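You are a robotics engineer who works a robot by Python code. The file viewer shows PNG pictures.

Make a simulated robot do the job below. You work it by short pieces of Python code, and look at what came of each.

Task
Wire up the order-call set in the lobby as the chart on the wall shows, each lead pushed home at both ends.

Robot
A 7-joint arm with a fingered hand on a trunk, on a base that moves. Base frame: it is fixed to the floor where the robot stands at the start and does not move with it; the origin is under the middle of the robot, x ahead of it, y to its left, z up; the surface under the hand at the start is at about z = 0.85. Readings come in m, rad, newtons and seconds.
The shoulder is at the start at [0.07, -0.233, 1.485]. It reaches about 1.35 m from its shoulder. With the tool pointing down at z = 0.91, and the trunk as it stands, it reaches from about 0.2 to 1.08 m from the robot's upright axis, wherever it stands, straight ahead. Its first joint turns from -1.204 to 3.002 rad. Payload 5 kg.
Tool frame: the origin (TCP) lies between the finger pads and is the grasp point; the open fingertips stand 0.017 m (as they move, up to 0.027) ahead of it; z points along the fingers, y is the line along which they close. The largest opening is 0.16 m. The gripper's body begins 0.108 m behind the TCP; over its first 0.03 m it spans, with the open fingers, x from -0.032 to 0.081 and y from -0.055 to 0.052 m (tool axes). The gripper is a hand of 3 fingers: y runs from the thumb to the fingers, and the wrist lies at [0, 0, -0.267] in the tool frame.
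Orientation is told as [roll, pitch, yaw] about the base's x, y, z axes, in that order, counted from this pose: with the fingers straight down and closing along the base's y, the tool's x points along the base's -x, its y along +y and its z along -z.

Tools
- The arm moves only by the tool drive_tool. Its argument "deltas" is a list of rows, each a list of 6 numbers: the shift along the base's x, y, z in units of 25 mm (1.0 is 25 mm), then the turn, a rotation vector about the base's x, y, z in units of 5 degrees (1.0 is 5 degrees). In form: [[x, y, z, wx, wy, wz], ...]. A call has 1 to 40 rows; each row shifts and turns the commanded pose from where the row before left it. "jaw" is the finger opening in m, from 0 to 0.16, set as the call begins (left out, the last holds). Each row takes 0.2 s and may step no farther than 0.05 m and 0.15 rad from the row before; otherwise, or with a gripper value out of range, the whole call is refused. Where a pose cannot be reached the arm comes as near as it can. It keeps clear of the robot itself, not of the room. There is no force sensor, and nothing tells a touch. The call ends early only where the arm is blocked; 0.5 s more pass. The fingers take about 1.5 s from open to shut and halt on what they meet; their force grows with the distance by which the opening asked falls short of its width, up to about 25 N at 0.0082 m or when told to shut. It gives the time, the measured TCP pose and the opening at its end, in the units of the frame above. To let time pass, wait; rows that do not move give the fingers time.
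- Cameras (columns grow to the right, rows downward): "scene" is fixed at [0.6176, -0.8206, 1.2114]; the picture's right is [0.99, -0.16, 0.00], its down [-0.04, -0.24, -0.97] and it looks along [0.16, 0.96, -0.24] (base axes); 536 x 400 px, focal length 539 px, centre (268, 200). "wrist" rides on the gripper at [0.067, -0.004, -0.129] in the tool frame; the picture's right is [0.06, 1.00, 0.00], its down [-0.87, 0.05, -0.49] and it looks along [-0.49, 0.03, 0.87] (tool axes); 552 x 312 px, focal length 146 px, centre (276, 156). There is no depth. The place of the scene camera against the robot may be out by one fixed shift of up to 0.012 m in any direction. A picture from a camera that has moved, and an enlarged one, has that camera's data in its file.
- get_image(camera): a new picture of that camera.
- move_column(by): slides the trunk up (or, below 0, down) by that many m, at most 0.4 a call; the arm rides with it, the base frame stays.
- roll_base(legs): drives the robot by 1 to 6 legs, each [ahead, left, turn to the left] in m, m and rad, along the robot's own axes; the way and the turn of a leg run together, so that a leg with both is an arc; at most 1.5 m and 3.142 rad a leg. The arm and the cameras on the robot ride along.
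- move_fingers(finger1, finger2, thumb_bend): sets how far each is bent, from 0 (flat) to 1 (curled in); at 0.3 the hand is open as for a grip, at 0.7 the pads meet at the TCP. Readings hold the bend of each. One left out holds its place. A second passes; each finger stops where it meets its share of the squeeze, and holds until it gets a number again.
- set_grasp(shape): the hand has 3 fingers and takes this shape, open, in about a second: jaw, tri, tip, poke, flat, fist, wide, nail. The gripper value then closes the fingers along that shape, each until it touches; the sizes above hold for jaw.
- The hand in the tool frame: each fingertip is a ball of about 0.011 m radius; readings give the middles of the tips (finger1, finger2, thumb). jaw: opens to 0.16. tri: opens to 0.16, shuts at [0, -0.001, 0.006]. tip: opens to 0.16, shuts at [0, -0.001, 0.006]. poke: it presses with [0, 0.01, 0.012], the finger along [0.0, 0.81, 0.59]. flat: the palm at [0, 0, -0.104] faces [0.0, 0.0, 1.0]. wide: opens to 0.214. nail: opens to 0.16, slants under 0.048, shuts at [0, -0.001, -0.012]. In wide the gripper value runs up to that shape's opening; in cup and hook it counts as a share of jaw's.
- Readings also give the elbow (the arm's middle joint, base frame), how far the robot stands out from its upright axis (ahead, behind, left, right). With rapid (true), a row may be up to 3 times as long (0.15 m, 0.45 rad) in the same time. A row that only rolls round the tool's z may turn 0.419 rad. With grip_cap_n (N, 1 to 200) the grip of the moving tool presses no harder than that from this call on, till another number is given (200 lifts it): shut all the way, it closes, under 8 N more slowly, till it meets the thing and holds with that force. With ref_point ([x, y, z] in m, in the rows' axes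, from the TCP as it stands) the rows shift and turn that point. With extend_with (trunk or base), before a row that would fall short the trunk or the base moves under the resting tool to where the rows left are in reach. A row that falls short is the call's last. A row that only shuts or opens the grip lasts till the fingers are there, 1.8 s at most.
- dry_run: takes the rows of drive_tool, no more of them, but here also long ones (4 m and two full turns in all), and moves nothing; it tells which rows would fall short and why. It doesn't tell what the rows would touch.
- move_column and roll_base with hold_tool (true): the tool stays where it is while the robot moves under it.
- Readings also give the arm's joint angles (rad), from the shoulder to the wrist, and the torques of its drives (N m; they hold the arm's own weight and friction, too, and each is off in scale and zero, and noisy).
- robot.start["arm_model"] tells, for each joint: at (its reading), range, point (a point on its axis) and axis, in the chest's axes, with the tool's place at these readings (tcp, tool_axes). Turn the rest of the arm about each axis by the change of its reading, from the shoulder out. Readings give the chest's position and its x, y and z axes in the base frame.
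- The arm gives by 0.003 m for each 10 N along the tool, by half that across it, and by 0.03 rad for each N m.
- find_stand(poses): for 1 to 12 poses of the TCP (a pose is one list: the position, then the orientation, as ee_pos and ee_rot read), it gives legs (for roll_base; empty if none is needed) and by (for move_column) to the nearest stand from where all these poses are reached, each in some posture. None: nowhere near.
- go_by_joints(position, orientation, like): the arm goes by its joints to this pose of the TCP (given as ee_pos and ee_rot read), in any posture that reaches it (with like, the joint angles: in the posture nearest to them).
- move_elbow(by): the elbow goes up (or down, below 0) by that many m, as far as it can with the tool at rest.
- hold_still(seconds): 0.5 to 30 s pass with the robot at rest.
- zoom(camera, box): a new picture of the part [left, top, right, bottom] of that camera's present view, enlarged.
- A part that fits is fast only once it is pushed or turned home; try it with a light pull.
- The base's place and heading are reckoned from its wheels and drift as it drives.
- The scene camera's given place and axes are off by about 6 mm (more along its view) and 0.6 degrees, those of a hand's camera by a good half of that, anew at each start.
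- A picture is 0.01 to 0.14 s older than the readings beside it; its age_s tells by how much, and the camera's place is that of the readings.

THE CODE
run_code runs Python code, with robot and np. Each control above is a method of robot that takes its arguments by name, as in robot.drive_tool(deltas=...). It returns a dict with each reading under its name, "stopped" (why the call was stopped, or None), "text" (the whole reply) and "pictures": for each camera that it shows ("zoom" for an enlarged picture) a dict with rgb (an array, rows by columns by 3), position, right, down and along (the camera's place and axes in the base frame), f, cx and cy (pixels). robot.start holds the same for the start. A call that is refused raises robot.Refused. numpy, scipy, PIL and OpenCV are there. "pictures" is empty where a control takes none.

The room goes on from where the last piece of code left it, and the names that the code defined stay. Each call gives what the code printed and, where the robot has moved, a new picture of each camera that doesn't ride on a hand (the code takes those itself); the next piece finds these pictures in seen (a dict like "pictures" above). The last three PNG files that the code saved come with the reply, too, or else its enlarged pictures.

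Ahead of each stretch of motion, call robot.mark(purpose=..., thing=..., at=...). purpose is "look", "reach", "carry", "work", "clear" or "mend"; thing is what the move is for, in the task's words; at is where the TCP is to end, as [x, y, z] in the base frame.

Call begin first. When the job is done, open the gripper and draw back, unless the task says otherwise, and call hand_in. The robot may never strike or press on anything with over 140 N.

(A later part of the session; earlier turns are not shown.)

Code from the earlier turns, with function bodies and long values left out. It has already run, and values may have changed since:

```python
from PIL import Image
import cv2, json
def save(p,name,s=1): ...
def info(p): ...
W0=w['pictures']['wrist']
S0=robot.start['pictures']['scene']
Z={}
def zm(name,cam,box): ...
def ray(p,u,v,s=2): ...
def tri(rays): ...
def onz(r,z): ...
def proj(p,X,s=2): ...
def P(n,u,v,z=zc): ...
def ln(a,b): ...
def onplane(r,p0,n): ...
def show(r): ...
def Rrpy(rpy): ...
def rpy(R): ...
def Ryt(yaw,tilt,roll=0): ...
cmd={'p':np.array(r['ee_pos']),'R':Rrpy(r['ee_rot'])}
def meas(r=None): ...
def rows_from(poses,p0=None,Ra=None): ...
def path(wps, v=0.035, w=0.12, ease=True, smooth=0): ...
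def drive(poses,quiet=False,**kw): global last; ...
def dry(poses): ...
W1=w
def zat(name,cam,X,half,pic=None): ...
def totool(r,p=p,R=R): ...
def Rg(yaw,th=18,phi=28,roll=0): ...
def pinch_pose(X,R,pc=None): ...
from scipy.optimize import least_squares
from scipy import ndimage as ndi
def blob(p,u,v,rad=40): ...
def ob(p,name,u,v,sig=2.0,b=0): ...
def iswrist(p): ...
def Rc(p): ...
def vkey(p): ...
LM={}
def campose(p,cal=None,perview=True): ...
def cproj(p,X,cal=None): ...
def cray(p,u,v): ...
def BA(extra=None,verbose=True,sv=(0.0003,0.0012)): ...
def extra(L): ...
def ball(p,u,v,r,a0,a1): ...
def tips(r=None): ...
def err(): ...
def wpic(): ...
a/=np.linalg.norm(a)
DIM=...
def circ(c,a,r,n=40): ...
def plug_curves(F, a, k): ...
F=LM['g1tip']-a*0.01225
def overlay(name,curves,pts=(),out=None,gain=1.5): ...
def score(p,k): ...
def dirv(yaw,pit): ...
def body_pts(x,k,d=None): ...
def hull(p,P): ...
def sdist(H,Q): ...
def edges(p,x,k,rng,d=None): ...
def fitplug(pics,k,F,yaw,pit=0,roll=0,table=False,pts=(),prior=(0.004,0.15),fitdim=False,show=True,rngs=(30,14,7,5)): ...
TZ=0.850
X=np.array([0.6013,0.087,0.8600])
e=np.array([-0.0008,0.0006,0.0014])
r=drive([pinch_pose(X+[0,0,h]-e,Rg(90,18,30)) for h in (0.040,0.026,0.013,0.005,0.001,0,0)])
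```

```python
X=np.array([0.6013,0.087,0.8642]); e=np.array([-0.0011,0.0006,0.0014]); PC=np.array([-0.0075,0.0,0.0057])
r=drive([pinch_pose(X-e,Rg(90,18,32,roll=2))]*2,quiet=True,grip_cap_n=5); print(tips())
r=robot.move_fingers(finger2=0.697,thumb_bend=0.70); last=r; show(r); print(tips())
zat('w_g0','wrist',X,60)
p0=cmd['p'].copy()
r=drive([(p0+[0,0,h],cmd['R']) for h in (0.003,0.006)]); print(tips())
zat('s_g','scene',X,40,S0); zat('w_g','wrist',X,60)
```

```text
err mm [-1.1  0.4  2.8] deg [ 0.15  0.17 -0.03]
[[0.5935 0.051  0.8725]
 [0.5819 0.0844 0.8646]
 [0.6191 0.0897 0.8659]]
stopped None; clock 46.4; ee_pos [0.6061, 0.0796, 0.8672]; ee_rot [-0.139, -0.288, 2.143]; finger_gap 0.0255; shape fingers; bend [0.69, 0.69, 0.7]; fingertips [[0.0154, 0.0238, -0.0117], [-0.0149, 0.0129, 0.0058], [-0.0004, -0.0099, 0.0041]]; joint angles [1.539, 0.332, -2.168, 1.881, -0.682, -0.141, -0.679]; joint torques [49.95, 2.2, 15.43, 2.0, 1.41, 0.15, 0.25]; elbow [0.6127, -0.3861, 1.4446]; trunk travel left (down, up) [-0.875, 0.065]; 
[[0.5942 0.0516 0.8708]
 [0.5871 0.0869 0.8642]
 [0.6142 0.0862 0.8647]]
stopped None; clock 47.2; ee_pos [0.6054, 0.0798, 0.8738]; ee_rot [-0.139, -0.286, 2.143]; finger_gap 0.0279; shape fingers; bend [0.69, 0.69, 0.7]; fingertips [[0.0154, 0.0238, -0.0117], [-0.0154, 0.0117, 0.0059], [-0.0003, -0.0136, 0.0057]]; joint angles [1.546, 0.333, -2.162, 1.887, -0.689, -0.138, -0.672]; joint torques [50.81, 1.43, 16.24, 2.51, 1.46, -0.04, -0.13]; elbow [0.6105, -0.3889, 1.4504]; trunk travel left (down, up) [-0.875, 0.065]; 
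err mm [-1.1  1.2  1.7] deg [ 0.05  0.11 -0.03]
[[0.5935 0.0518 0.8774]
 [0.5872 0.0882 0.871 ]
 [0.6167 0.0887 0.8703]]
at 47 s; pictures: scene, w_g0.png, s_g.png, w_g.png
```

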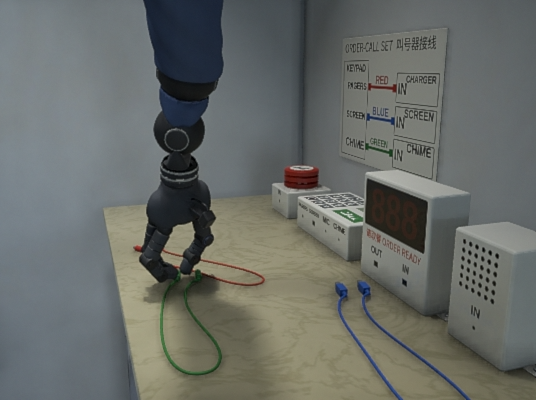

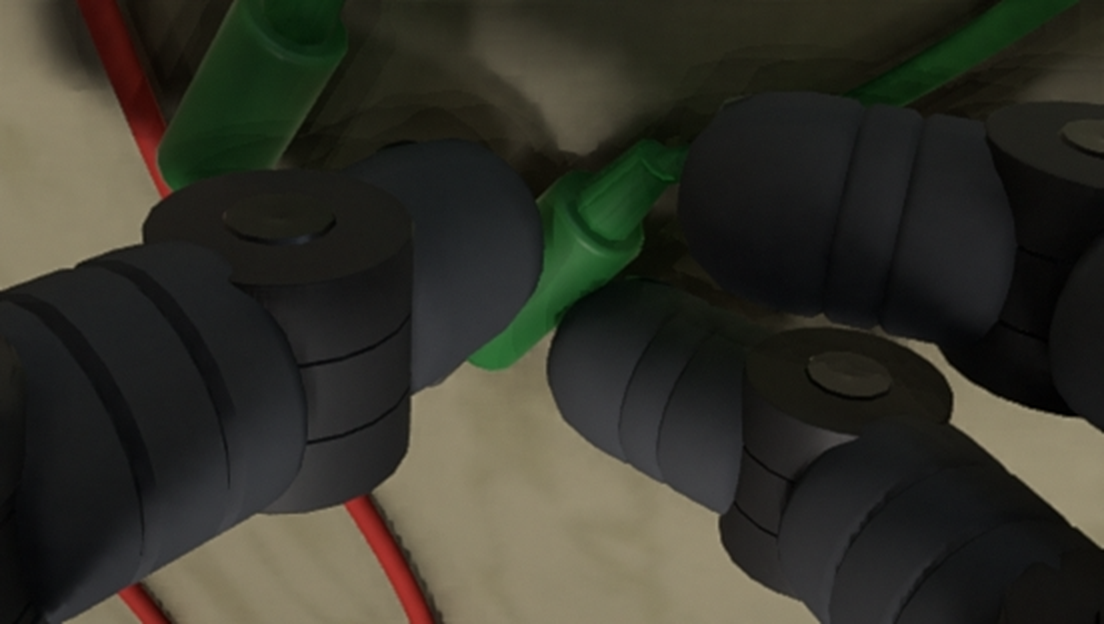

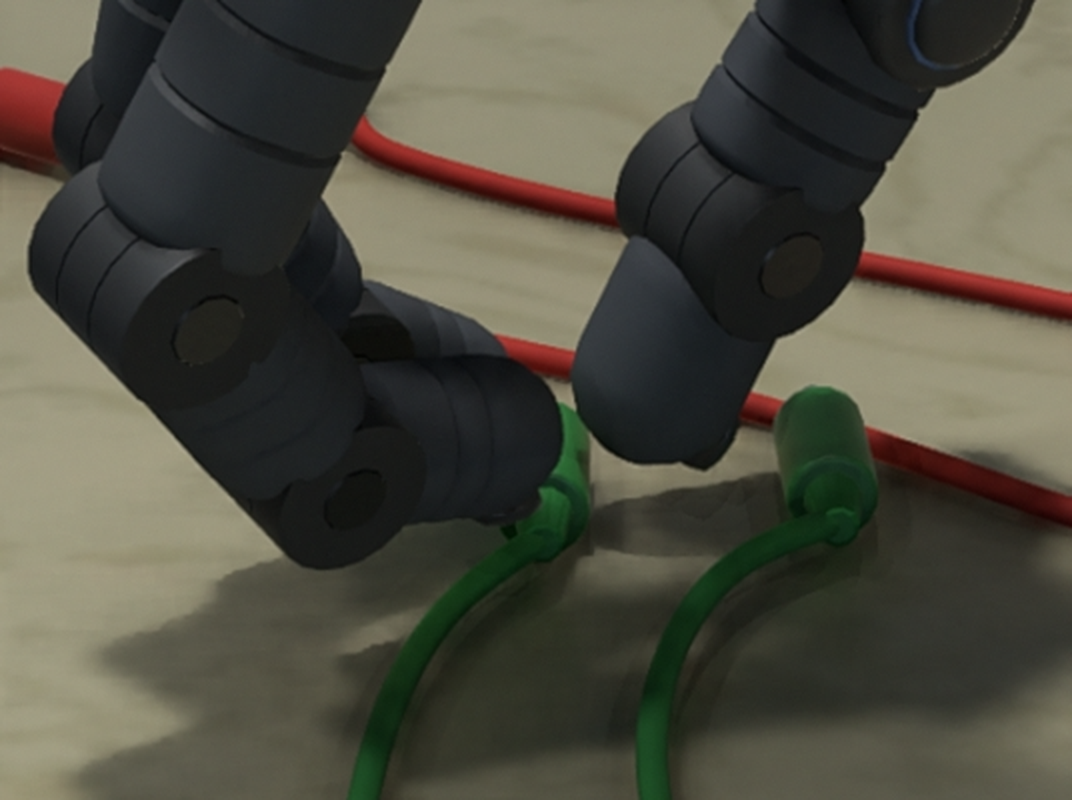

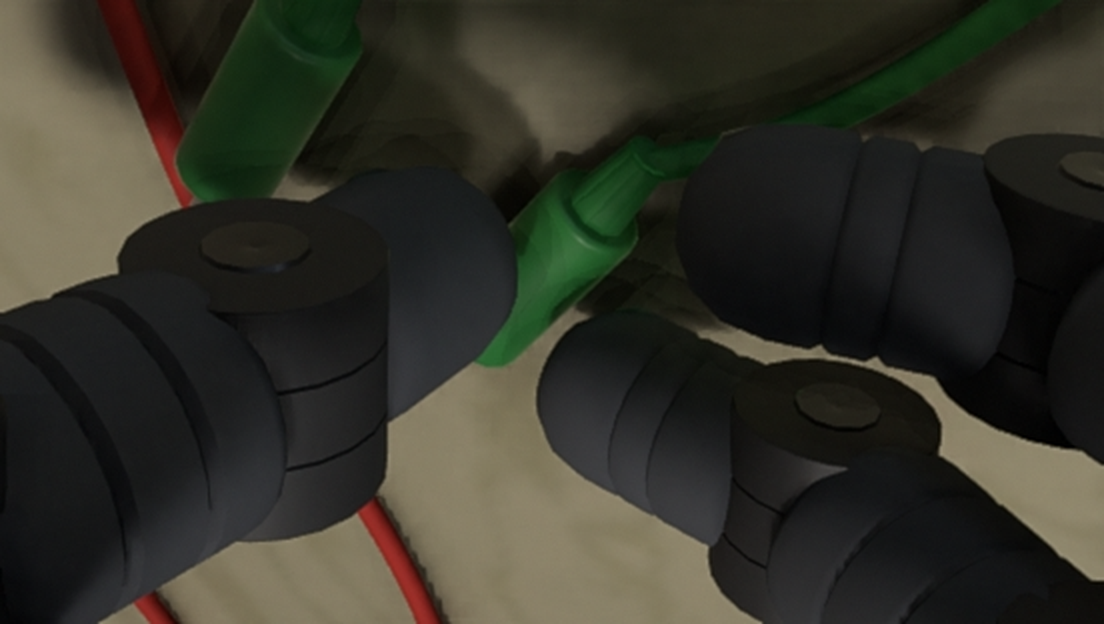

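```python
w=wpic(); save(w,'w4.png',2)
zm('s_edge','scene',[100,270,180,330])
for p,pts in [(W0,[(0,123),(440,61),(885,0)]),(W1,[(730,0),(680,233),(627,443)]),(S0,[(104,208),(135,399)])]:
    print([onz(cray(p,*(np.array(q)*(2 if p is S0 else 1))),0.85) for q in pts])
zat('w_edge','wrist',[0.51,0.09,0.85],60,w)
```

```text
[array([ 0.5966, -0.4897,  0.85  ]), array([0.4943, 0.1124, 0.85  ]), array([0.4073, 0.6332, 0.85  ])]
[array([ 0.5201, -0.0343,  0.85  ]), array([0.4946, 0.0898, 0.85  ]), array([0.404 , 0.6133, 0.85  ])]
[array([0.4076, 0.6345, 0.85  ]), array([ 0.5516, -0.2674,  0.85  ])]
at 47 s; pictures: w4.png, s_edge.png, w_edge.png
```

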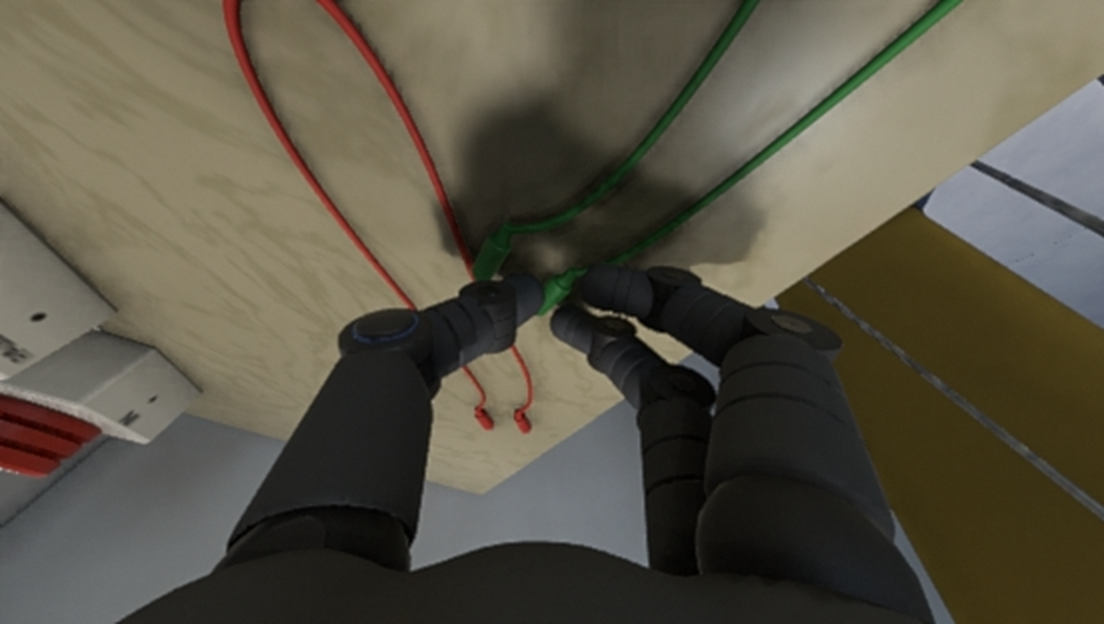

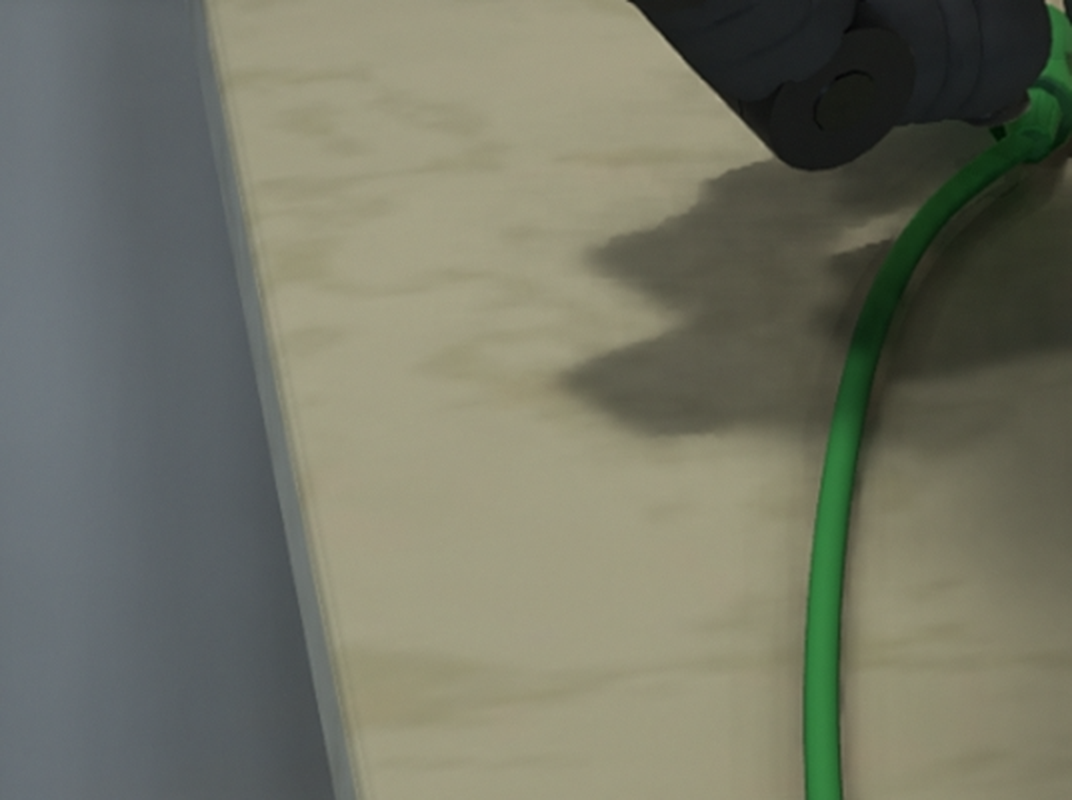

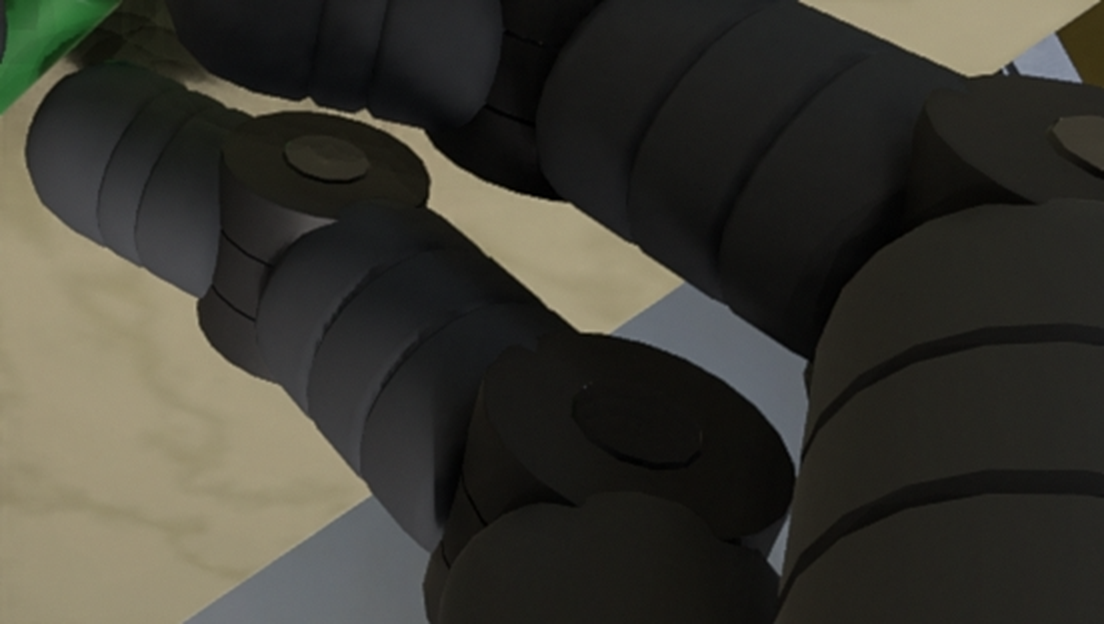

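```python
NE=np.array([np.cos(np.radians(9.55)),np.sin(np.radians(9.55)),0]); TE=np.array([-NE[1],NE[0],0])
print([round(onz(cray('w_edge',*q),0.85)@NE,4) for q in [(185,623),(372,497),(611,333),(686,285)]],[round(onz(cray('s_edge',*q),0.85)@NE,4) for q in [(207,0),(358,800)]])
robot.mark(purpose='carry',thing='green lead',at=[0.517,0.09,0.868])
r=robot.move_fingers(finger2=0.703,thumb_bend=0.71); last=r; show(r); print(tips())
e=np.array([-0.0011,0.0008,0.0015])
Rr=Rg(90,18,34,roll=1); X=np.array([0.6013,0.087,0.8653])
r=drive([pinch_pose(X+[0,0,h]-e,Rr) for h in (0.002,0)],quiet=True); print(tips())
X1=np.array([0.513,0.100,0.8653])
r=drive(path([pinch_pose(X1-e,Rr)],v=0.012)); print(tips())
zat('s_g','scene',X1,40,S0); zat('w_g','wrist',X1,60)
```

```text
[np.float64(0.5071), np.float64(0.507), np.float64(0.5073), np.float64(0.5069)] [np.float64(0.5054), np.float64(0.505)]
stopped None; clock 48.1; ee_pos [0.6053, 0.08, 0.8737]; ee_rot [-0.139, -0.286, 2.143]; finger_gap 0.0255; shape fingers; bend [0.69, 0.7, 0.71]; fingertips [[0.0154, 0.0238, -0.0117], [-0.0149, 0.0106, 0.0063], [0.0003, -0.0103, 0.0035]]; joint angles [1.546, 0.332, -2.162, 1.887, -0.689, -0.138, -0.672]; joint torques [52.02, -0.06, 14.53, 3.94, 1.61, 0.04, 0.24]; elbow [0.6105, -0.3889, 1.4504]; trunk travel left (down, up) [-0.875, 0.065]; 
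[[0.5934 0.052  0.8773]
 [0.5883 0.0886 0.8705]
 [0.6141 0.086  0.8717]]
err mm [-0.9  1.1  2.4] deg [0.28 0.19 0.01]
[[0.5948 0.0512 0.8728]
 [0.5886 0.0877 0.866 ]
 [0.6145 0.0859 0.8678]]
stopped None; clock 51.6; ee_pos [0.5168, 0.0921, 0.8696]; ee_rot [-0.165, -0.275, 2.184]; finger_gap 0.0247; shape fingers; bend [0.69, 0.7, 0.7]; fingertips [[0.0154, 0.0238, -0.0117], [-0.0149, 0.0106, 0.0063], [-0.0001, -0.009, 0.0041]]; joint angles [1.517, 0.307, -2.183, 2.037, -0.684, -0.309, -0.609]; joint torques [48.18, 1.55, 14.75, 3.79, 1.58, 0.16, 0.23]; elbow [0.613, -0.3708, 1.435]; trunk travel left (down, up) [-0.875, 0.065]; 
err mm [-1.6  0.6  2.4] deg [0.28 0.19 0.01]
[[0.5058 0.0637 0.8728]
 [0.4996 0.1002 0.866 ]
 [0.5242 0.0982 0.8672]]
at 52 s; pictures: scene, s_g.png, w_g.png
```

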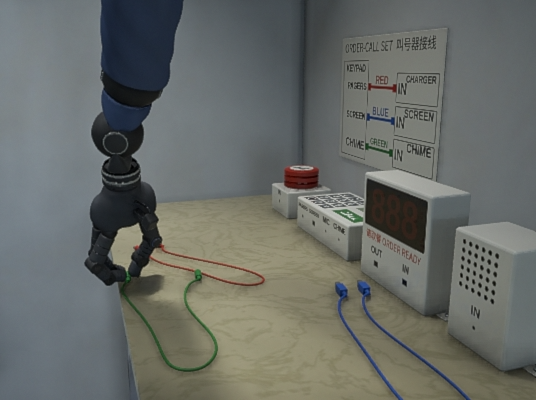

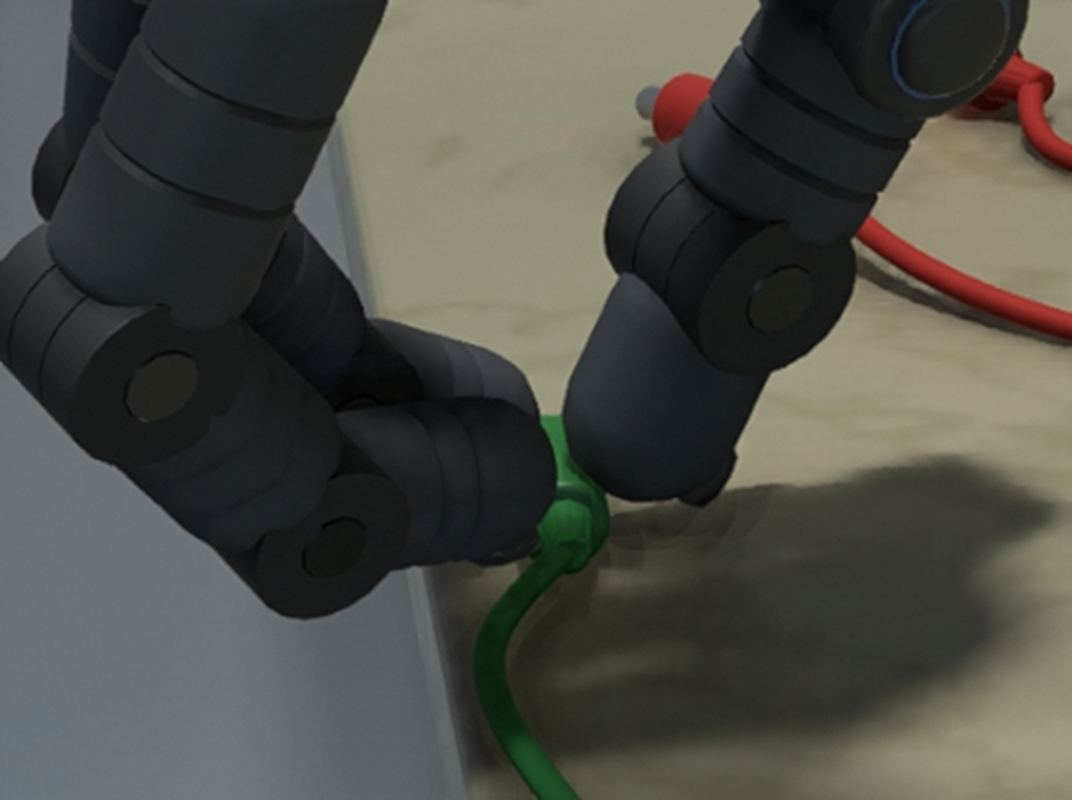

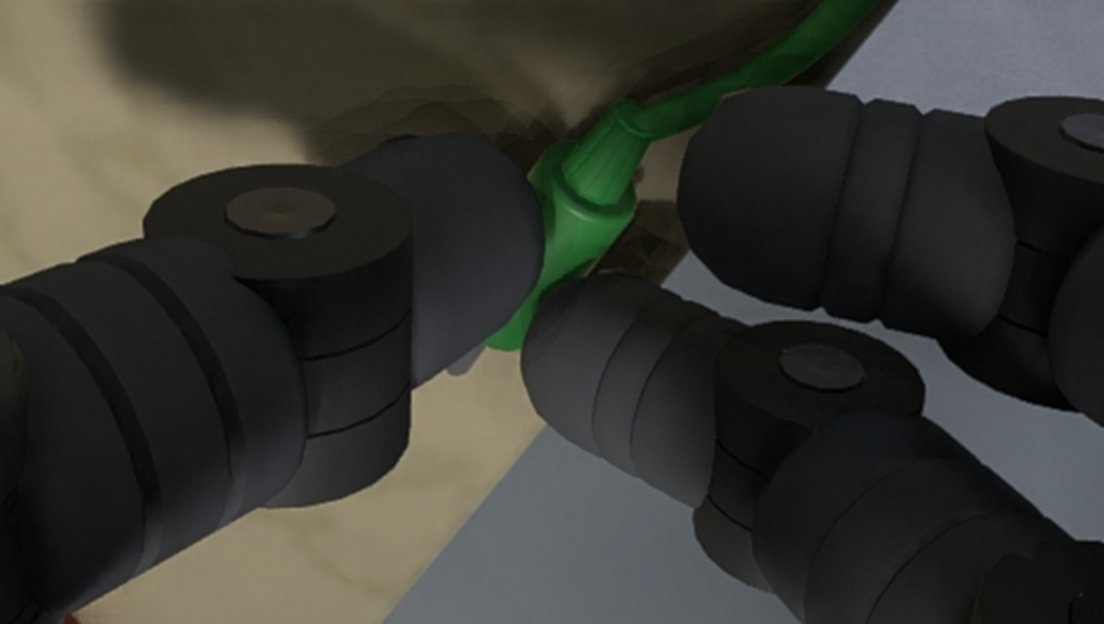

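```python
print('edge',[round(onz(cray('w_g',*q),0.85)@NE,4) for q in [(382,623),(547,422),(690,250),(830,88),(897,0)]],[round(onz(cray('s_g',*q),0.85)@NE,4) for q in [(338,122),(376,312),(425,570),(470,798)]])
F1,a1,_=fitplug(['w_g','s_g'],'g',np.array([0.511,0.113,0.856]),97,table=True,pts=[('w_g',0.01225,459,364)])
print('front n',F1@NE,'pinch n',(F1-0.015*a1)@NE,'tail n',(F1-0.034*a1)@NE, 'pinch',F1-0.015*a1)
```

```text
edge [np.float64(0.5061), np.float64(0.5065), np.float64(0.5066), np.float64(0.5063), np.float64(0.5068)] [np.float64(0.5048), np.float64(0.505), np.float64(0.5049), np.float64(0.505)]
F [0.5125 0.1132 0.856 ] yaw/pit/roll [96.43  0.13  0.  ] dims [26.  6.] n [58, 32] rms px [1.37, 3.29]
front n 0.524202960090505 pinch n 0.5233868703957377 tail n 0.5223531567823658 pinch [0.5142 0.0983 0.856 ]
at 52 s; pictures: w_g_o.png, s_g_o.png
```

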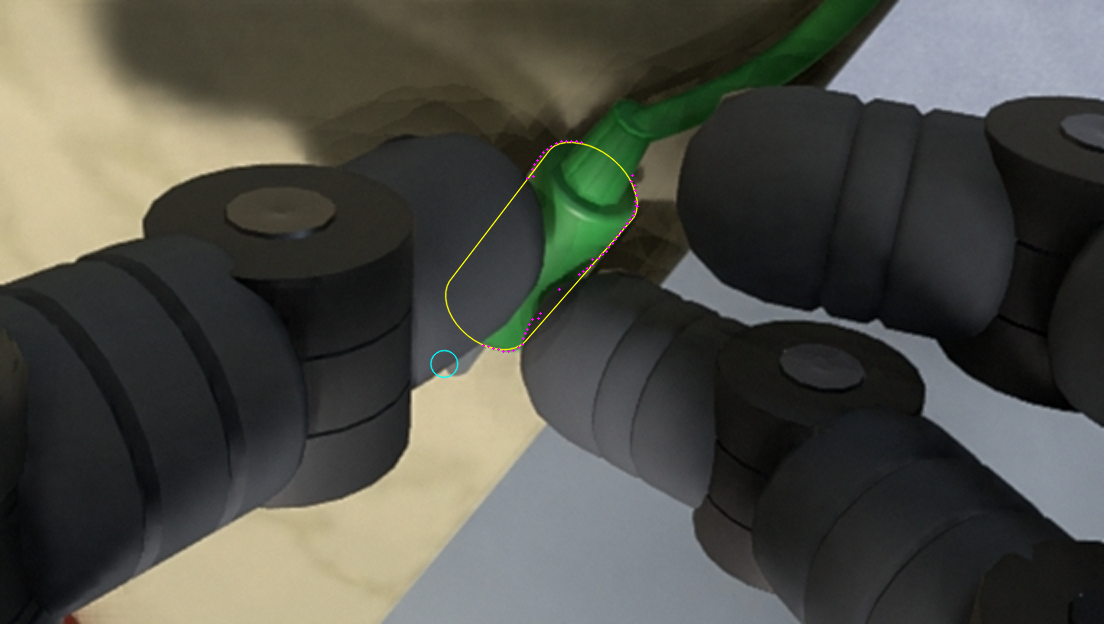

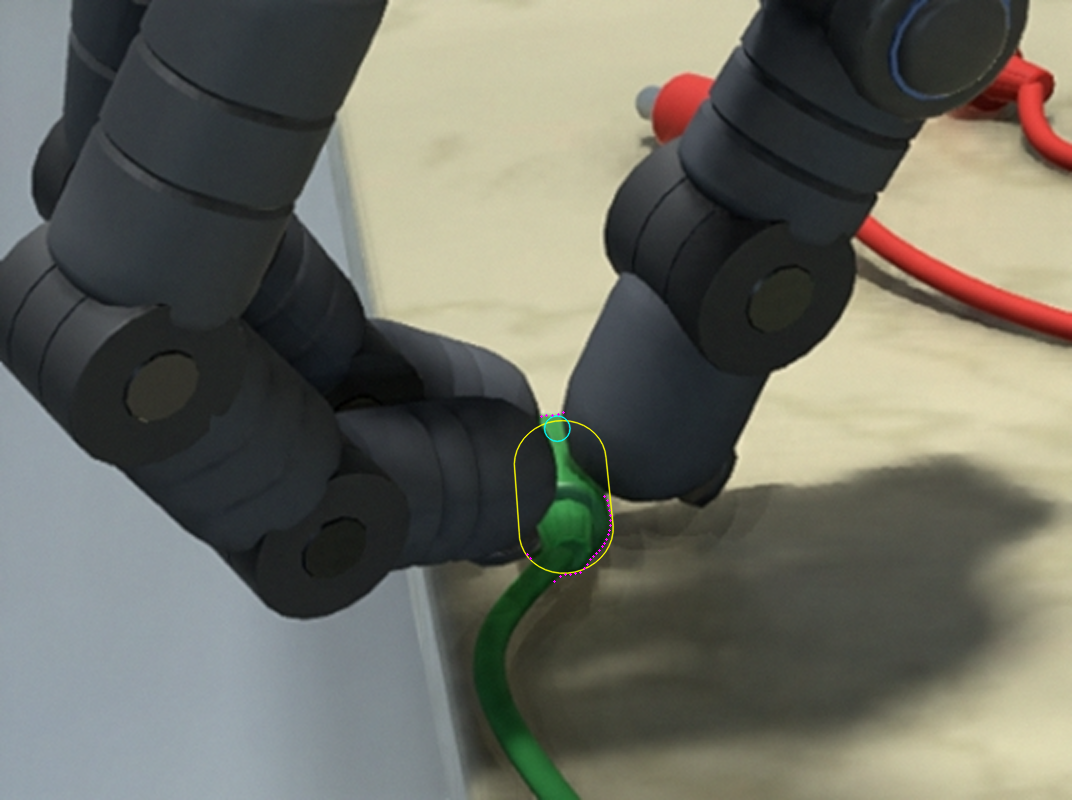

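```python
Pp=F1-0.015*a1; sh=-NE*0.0135
p_,R_=meas(); rel=cmd['R'].T@(Pp-err()-cmd['p'])   # the plug's pinch point in the commanded tool frame
Rn=Rg(82,18,34,roll=1); P2=Pp+sh
r=drive(path([(P2-err()-Rn@rel,Rn)],v=0.005,w=0.05),quiet=True); print(tips())
zat('s_g','scene',P2,40,S0); zat('w_g','wrist',P2,60)
r=robot.move_fingers(finger2=0.675,thumb_bend=0.655); last=r; show(r); print(tips())
zat('s_g2','scene',P2,40,S0); zat('w_g2','wrist',P2,60)
F1,a1,_=fitplug(['w_g2','s_g2'],'g',P2+0.015*dirv(np.radians(92),0),92,table=True)
print('front n',F1@NE,'pinch n',(F1-0.015*a1)@NE,'tail n',(F1-0.034*a1)@NE, 'pinch',F1-0.015*a1)
```

```text
err mm [0.1 1.5 1.8] deg [0.27 0.08 0.03]
[[0.4893 0.0639 0.8722]
 [0.4885 0.1011 0.8661]
 [0.5137 0.0956 0.8669]]
stopped None; clock 54.4; ee_pos [0.5041, 0.0886, 0.8688]; ee_rot [-0.164, -0.274, 2.045]; finger_gap 0.0333; shape fingers; bend [0.69, 0.67, 0.66]; fingertips [[0.0154, 0.0238, -0.0117], [-0.0148, 0.0158, 0.0066], [-0.0007, -0.0188, 0.0044]]; joint angles [1.494, 0.314, -2.173, 2.08, -0.702, -0.403, -0.459]; joint torques [49.0, -0.05, 12.52, 5.8, 1.66, -0.4, 0.18]; elbow [0.609, -0.3743, 1.4197]; trunk travel left (down, up) [-0.875, 0.065]; 
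[[0.4892 0.062  0.872 ]
 [0.4836 0.0968 0.8641]
 [0.5208 0.0983 0.8678]]
F [0.4987 0.1108 0.8559] yaw/pit/roll [103.89   0.67   0.  ] dims [26.  6.] n [107, 65] rms px [0.8, 2.95]
front n 0.5101574061655136 pinch n 0.5112919220363744 tail n 0.5127289754727982 pinch [0.5023 0.0962 0.8558]
at 54 s; pictures: scene, w_g2.png, w_g2_o.png, s_g2_o.png
```

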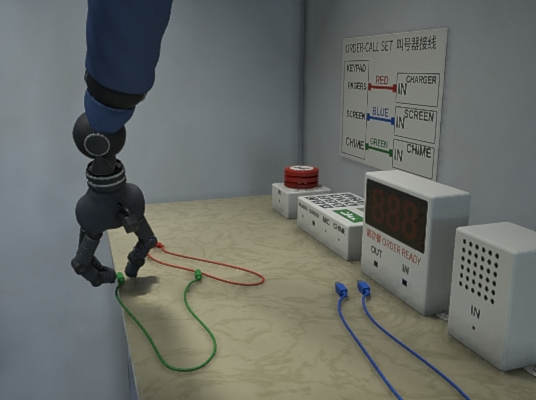

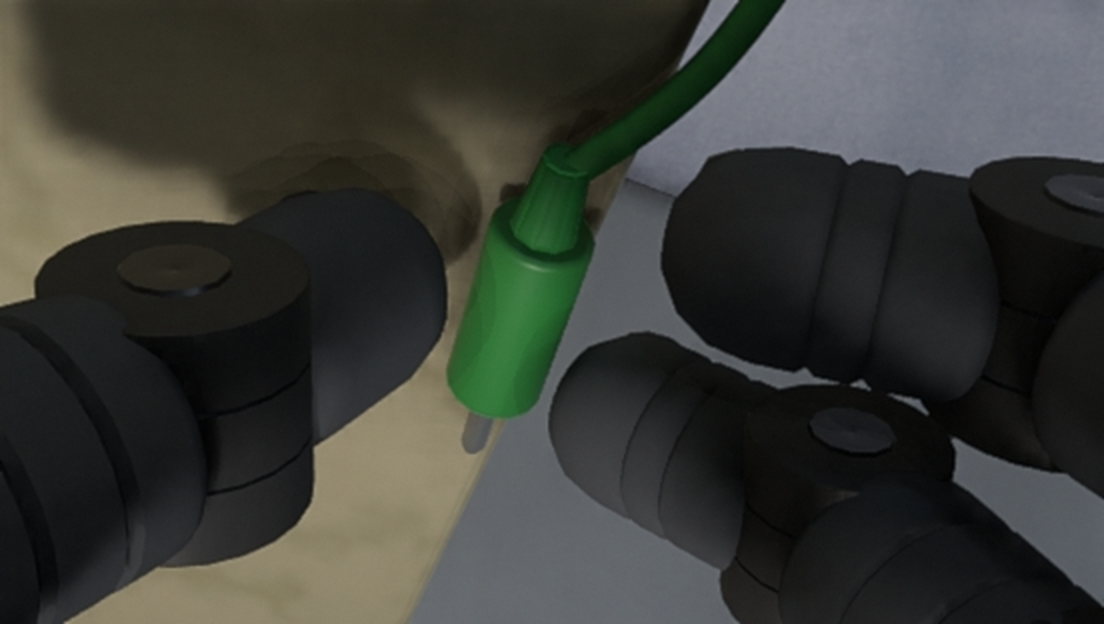

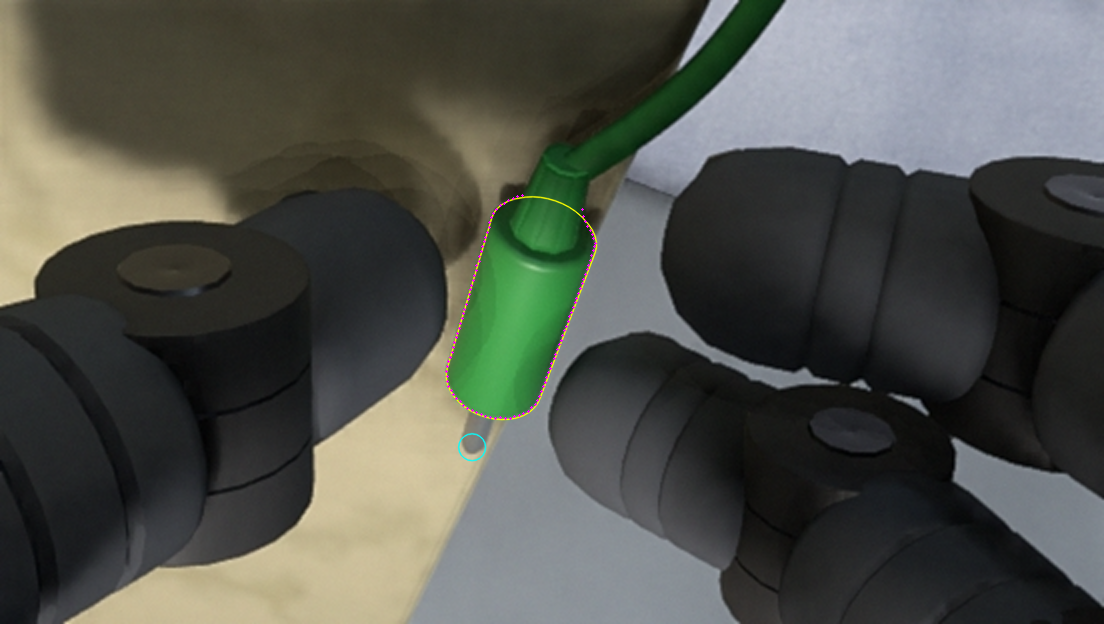

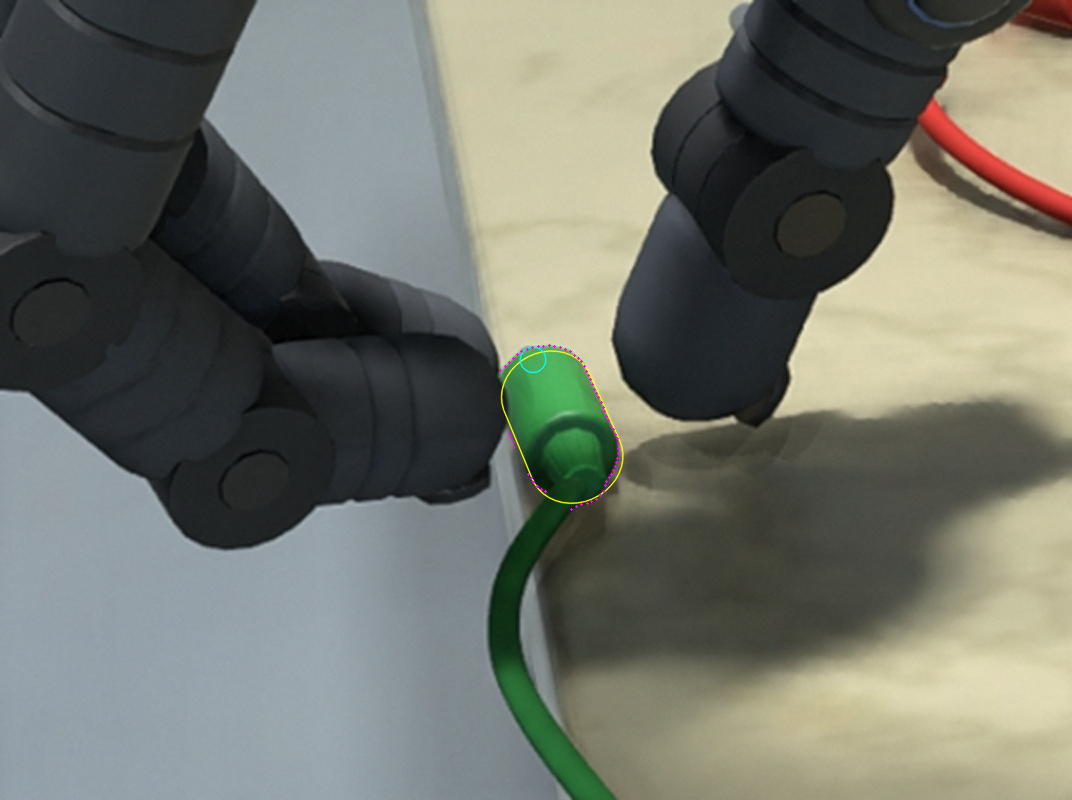

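```python
EDGE=0.5062
def clear(pt,rad):  # distance of a ball from the counter's edge corner (mm)
    n=pt@NE-EDGE; h=pt[2]-TZ
    return 1000*((h if n>0 else (-n if h<0 else np.hypot(n,h)))-rad) if not(n>0 and h<0) else -1000*(min(n,-h)+rad)
def check(pose,f2y,thy):
    p,R=pose; o={}
    for nm,t,rad in [('f1',(15,23.8,-11.7),10.5),('f1nA',(9,18.2,1.6),0),('f1nB',(21,18.2,1.6),0),('f2',(-15,f2y,6.2),10.5),('f2nA',(-9,f2y,20.6),0),('f2nB',(-21,f2y,20.6),0),('th',(0,thy,4.6),11.6),('thnA',(6,thy-7,18.4),0),('thnB',(-6,thy-7,18.4),0)]:
        o[nm]=round(float(clear(p+R@np.array(t)/1000,rad/1000)),1)
    return o
P=F1-0.015*a1; P[2]=0.856
for yaw in (90,96,102):
  for th in (16,20):
    for ro in (20,24):
        pose=pinch_pose(P,Rg(yaw,th,27,roll=-ro),np.array([-0.0075,-0.001,0.0054]))
        print(yaw,th,ro,'open',check(pose,15.8,-18.8)); print('         shut',check(pose,12.5,-15.5))
```

```text
90 16 20 open {'f1': 6.6, 'f1nA': 6.8, 'f1nB': 2.4, 'f2': 1.2, 'f2nA': 4.2, 'f2nB': 8.5, 'th': 2.1, 'thnA': 3.7, 'thnB': 4.6}
         shut {'f1': 6.6, 'f1nA': 6.8, 'f1nB': 2.4, 'f2': -1.6, 'f2nA': 1.4, 'f2nB': 5.7, 'th': 0.7, 'thnA': 2.3, 'thnB': 3.2}
90 16 24 open {'f1': 6.2, 'f1nA': 6.4, 'f1nB': 2.0, 'f2': 0.7, 'f2nA': 2.8, 'f2nB': 7.1, 'th': 3.3, 'thnA': 5.9, 'thnB': 6.3}
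         shut {'f1': 6.2, 'f1nA': 6.4, 'f1nB': 2.0, 'f2': -2.1, 'f2nA': 0.0, 'f2nB': 4.4, 'th': 1.7, 'thnA': 4.3, 'thnB': 4.8}
90 20 20 open {'f1': 4.8, 'f1nA': 6.2, 'f1nB': 1.6, 'f2': 1.2, 'f2nA': 4.0, 'f2nB': 8.6, 'th': 2.1, 'thnA': 3.9, 'thnB': 5.5}
         shut {'f1': 4.8, 'f1nA': 6.2, 'f1nB': 1.6, 'f2': -1.6, 'f2nA': 1.2, 'f2nB': 5.8, 'th': 0.7, 'thnA': 2.4, 'thnB': 4.0}
90 20 24 open {'f1': 4.4, 'f1nA': 5.7, 'f1nB': 0.9, 'f2': 0.6, 'f2nA': 2.5, 'f2nB': 7.2, 'th': 3.4, 'thnA': 6.1, 'thnB': 7.2}
         shut {'f1': 4.4, 'f1nA': 5.7, 'f1nB': 0.9, 'f2': -2.0, 'f2nA': -0.1, 'f2nB': 4.6, 'th': 1.7, 'thnA': 4.4, 'thnB': 5.5}
96 16 20 open {'f1': 3.8, 'f1nA': 4.4, 'f1nB': -0.8, 'f2': 1.3, 'f2nA': 4.1, 'f2nB': 9.6, 'th': 2.1, 'thnA': 3.7, 'thnB': 4.6}
         shut {'f1': 3.8, 'f1nA': 4.4, 'f1nB': -0.8, 'f2': -1.4, 'f2nA': 1.4, 'f2nB': 6.9, 'th': 0.7, 'thnA': 2.3, 'thnB': 3.2}
96 16 24 open {'f1': 3.3, 'f1nA': 4.0, 'f1nB': -0.9, 'f2': 0.8, 'f2nA': 2.7, 'f2nB': 8.2, 'th': 3.3, 'thnA': 5.9, 'thnB': 6.3}
         shut {'f1': 3.3, 'f1nA': 4.0, 'f1nB': -0.9, 'f2': -1.8, 'f2nA': 0.1, 'f2nB': 5.6, 'th': 1.7, 'thnA': 4.3, 'thnB': 4.8}
96 20 20 open {'f1': 1.7, 'f1nA': 3.9, 'f1nB': -1.9, 'f2': 1.3, 'f2nA': 4.0, 'f2nB': 9.8, 'th': 2.1, 'thnA': 3.9, 'thnB': 5.5}
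         shut {'f1': 1.7, 'f1nA': 3.9, 'f1nB': -1.9, 'f2': -1.4, 'f2nA': 1.3, 'f2nB': 7.1, 'th': 0.7, 'thnA': 2.4, 'thnB': 4.0}
96 20 24 open {'f1': 1.3, 'f1nA': 3.3, 'f1nB': -2.5, 'f2': 0.8, 'f2nA': 2.5, 'f2nB': 8.4, 'th': 3.4, 'thnA': 6.1, 'thnB': 7.2}
         shut {'f1': 1.3, 'f1nA': 3.3, 'f1nB': -2.5, 'f2': -1.8, 'f2nA': -0.0, 'f2nB': 5.8, 'th': 1.7, 'thnA': 4.4, 'thnB': 5.5}
102 16 20 open {'f1': 1.3, 'f1nA': 2.0, 'f1nB': -0.8, 'f2': 1.3, 'f2nA': 3.9, 'f2nB': 10.5, 'th': 2.1, 'thnA': 3.7, 'thnB': 4.6}
         shut {'f1': 1.3, 'f1nA': 2.0, 'f1nB': -0.8, 'f2': -1.3, 'f2nA': 1.4, 'f2nB': 7.9, 'th': 0.7, 'thnA': 2.3, 'thnB': 3.2}
102 16 24 open {'f1': 0.6, 'f1nA': 1.5, 'f1nB': -0.9, 'f2': 0.7, 'f2nA': 2.5, 'f2nB': 9.1, 'th': 3.3, 'thnA': 5.9, 'thnB': 6.3}
         shut {'f1': 0.6, 'f1nA': 1.5, 'f1nB': -0.9, 'f2': -1.7, 'f2nA': 0.0, 'f2nB': 6.6, 'th': 1.7, 'thnA': 4.3, 'thnB': 4.8}
102 20 20 open {'f1': -1.0, 'f1nA': 1.4, 'f1nB': -3.0, 'f2': 1.3, 'f2nA': 4.0, 'f2nB': 10.7, 'th': 2.1, 'thnA': 3.9, 'thnB': 5.5}
         shut {'f1': -1.0, 'f1nA': 1.4, 'f1nB': -3.0, 'f2': -1.3, 'f2nA': 1.4, 'f2nB': 8.2, 'th': 0.7, 'thnA': 2.4, 'thnB': 4.0}
102 20 24 open {'f1': -1.7, 'f1nA': 0.9, 'f1nB': -3.1, 'f2': 0.7, 'f2nA': 2.5, 'f2nB': 9.4, 'th': 3.4, 'thnA': 6.1, 'thnB': 7.2}
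         shut {'f1': -1.7, 'f1nA': 0.9, 'f1nB': -3.1, 'f2': -1.7, 'f2nA': 0.1, 'f2nB': 7.0, 'th': 1.7, 'thnA': 4.4, 'thnB': 5.5}
at 54 s; pictures: none, as the robot has not moved
```

```python
robot.mark(purpose='reach',thing='green lead',at=[0.507,0.088,0.861])
pc=np.array([-0.0075,-0.001,0.0054]); Rr=Rg(92,17,27,roll=-22)
tp=pinch_pose(P-NE*0.0008-np.array([-0.0005,0.001,0.0015]),Rr,pc)
r=drive(path([tp],v=0.004,w=0.10),grip_cap_n=200); T=tips(); print(T,'mid',(T[1]+T[2])/2); print(check(meas(),15.8,-18.8))
zat('s_g2','scene',P,40,S0); zat('w_g2','wrist',P,60)
F1,a1,_=fitplug(['w_g2','s_g2'],'g',F1,104,table=True,show=False); print(F1-0.015*a1)
```

```text
stopped None; clock 56.0; ee_pos [0.5045, 0.0877, 0.8604]; ee_rot [-0.471, -0.071, 2.156]; finger_gap 0.0357; shape fingers; bend [0.69, 0.67, 0.65]; fingertips [[0.0154, 0.0238, -0.0117], [-0.0148, 0.0158, 0.0066], [0.0006, -0.0219, 0.0054]]; joint angles [1.417, 0.272, -2.204, 2.175, -0.73, -0.899, -0.539]; joint torques [44.62, -0.15, 12.79, 3.93, 1.33, -0.75, 0.28]; elbow [0.612, -0.3569, 1.3767]; trunk travel left (down, up) [-0.875, 0.065]; 
err mm [1.  1.  2.1] deg [-0.18  0.21  0.23]
[[0.4909 0.0603 0.8589]
 [0.4866 0.0947 0.8484]
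 [0.5233 0.099  0.8655]] mid [0.505  0.0968 0.857 ]
{'f1': 4.7, 'f1nA': 4.9, 'f1nB': 0.1, 'f2': 0.4, 'f2nA': 2.8, 'f2nB': 7.7, 'th': 3.2, 'thnA': 5.3, 'thnB': 6.1}
F [0.4946 0.1088 0.8573] yaw/pit/roll [106.56  -0.2    0.  ] dims [26.  6.] n [83, 75] rms px [1.56, 1.48]
[0.4989 0.0945 0.8574]
at 56 s; pictures: scene, s_g2.png, w_g2.png
```

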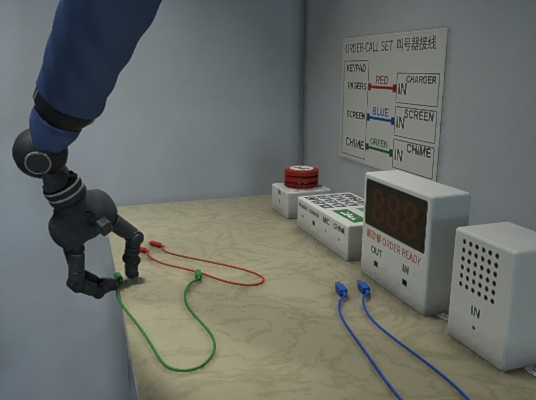

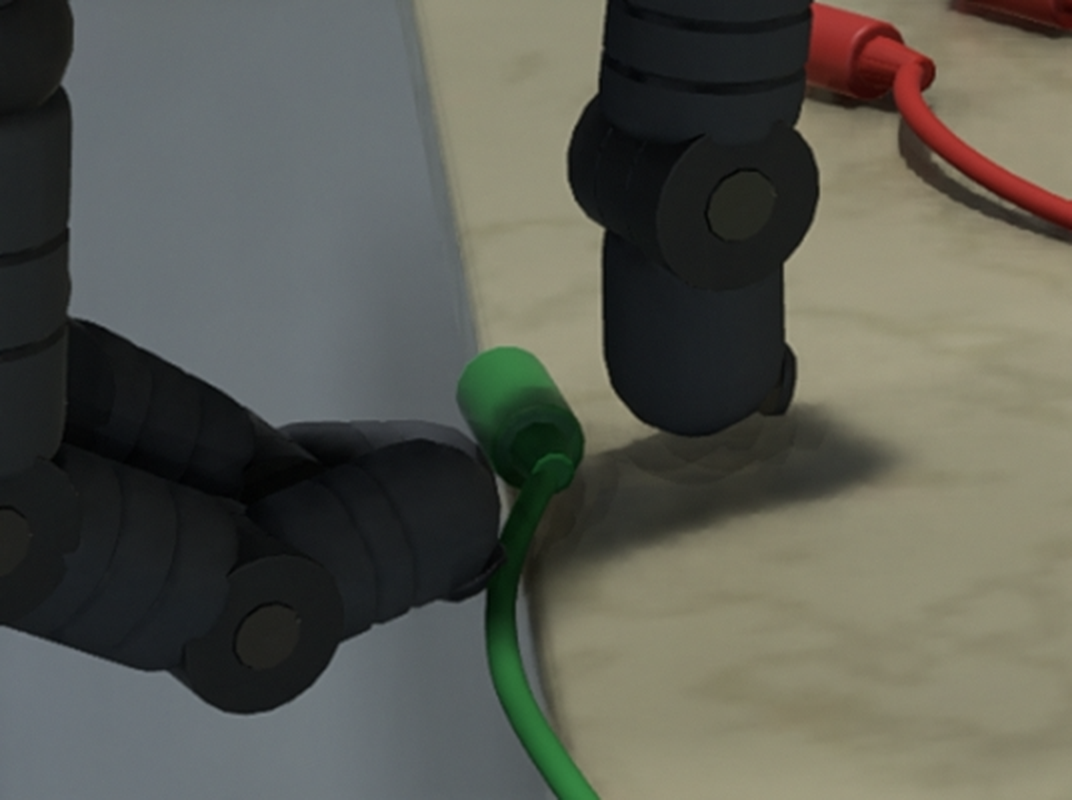

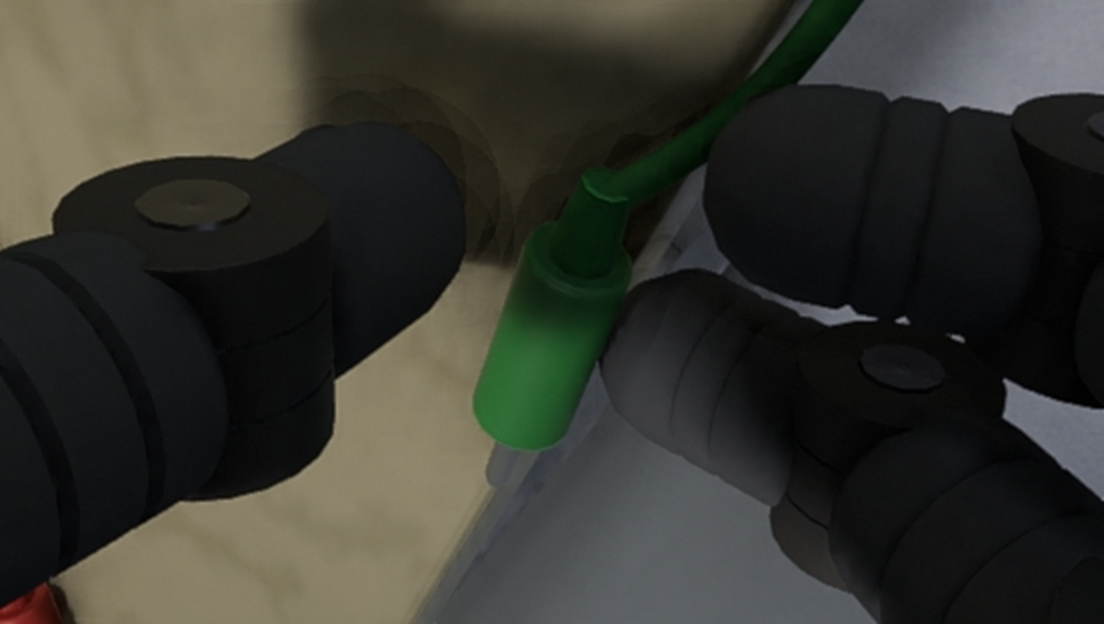

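```python
r=drive([(cmd['p']+[0,0,0.0012],cmd['R'])],quiet=True)
r=robot.move_fingers(finger2=0.715,thumb_bend=0.725); last=r; show(r); T=tips(); print(T,np.linalg.norm(T[1]-T[2]))
zat('w_g0','wrist',P,60)
robot.mark(purpose='carry',thing='green lead',at=[0.90,0.155,0.89])
p0=cmd['p'].copy()
r=drive([(p0+[h*0.5,0,h],cmd['R']) for h in (0.003,0.009,0.018,0.026,0.030)]); T=tips(); print(T,np.linalg.norm(T[1]-T[2]))
M=(T[1]+T[2])/2
zat('s_g','scene',M,40,S0); zat('w_g','wrist',M,60)
```

```text
err mm [-0.6  0.3  1.2] deg [-0.03  0.1   0.1 ]
stopped None; clock 58.2; ee_pos [0.5041, 0.0872, 0.8647]; ee_rot [-0.475, -0.074, 2.156]; finger_gap 0.022; shape fingers; bend [0.69, 0.66, 0.71]; fingertips [[0.0154, 0.0238, -0.0117], [-0.0147, 0.0173, 0.0081], [-0.0001, -0.0056, 0.0029]]; joint angles [1.422, 0.274, -2.203, 2.18, -0.733, -0.899, -0.536]; joint torques [39.73, 1.04, 7.83, 7.14, 0.22, 0.38, 0.45]; elbow [0.611, -0.3549, 1.3779]; trunk travel left (down, up) [-0.875, 0.065]; 
[[0.4905 0.0598 0.8631]
 [0.4856 0.0939 0.8507]
 [0.5093 0.0908 0.8647]] 0.027651582233210455
stopped None; clock 59.7; ee_pos [0.5176, 0.0865, 0.8901]; ee_rot [-0.473, -0.074, 2.156]; finger_gap 0.0208; shape fingers; bend [0.69, 0.72, 0.73]; fingertips [[0.0154, 0.0238, -0.0117], [-0.0156, 0.0036, 0.0037], [-0.0004, -0.0064, 0.0024]]; joint angles [1.466, 0.284, -2.171, 2.201, -0.784, -0.855, -0.492]; joint torques [45.28, -0.18, 13.94, 6.34, 1.06, -0.73, 0.36]; elbow [0.6107, -0.3634, 1.4046]; trunk travel left (down, up) [-0.875, 0.065]; 
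err mm [-0.9 -0.2  0.6] deg [0.03 0.21 0.22]
[[0.504  0.0591 0.8885]
 [0.5075 0.0989 0.8863]
 [0.5231 0.0905 0.8909]] 0.018240888136272303
at 60 s; pictures: scene, w_g0.png, s_g.png, w_g.png
```

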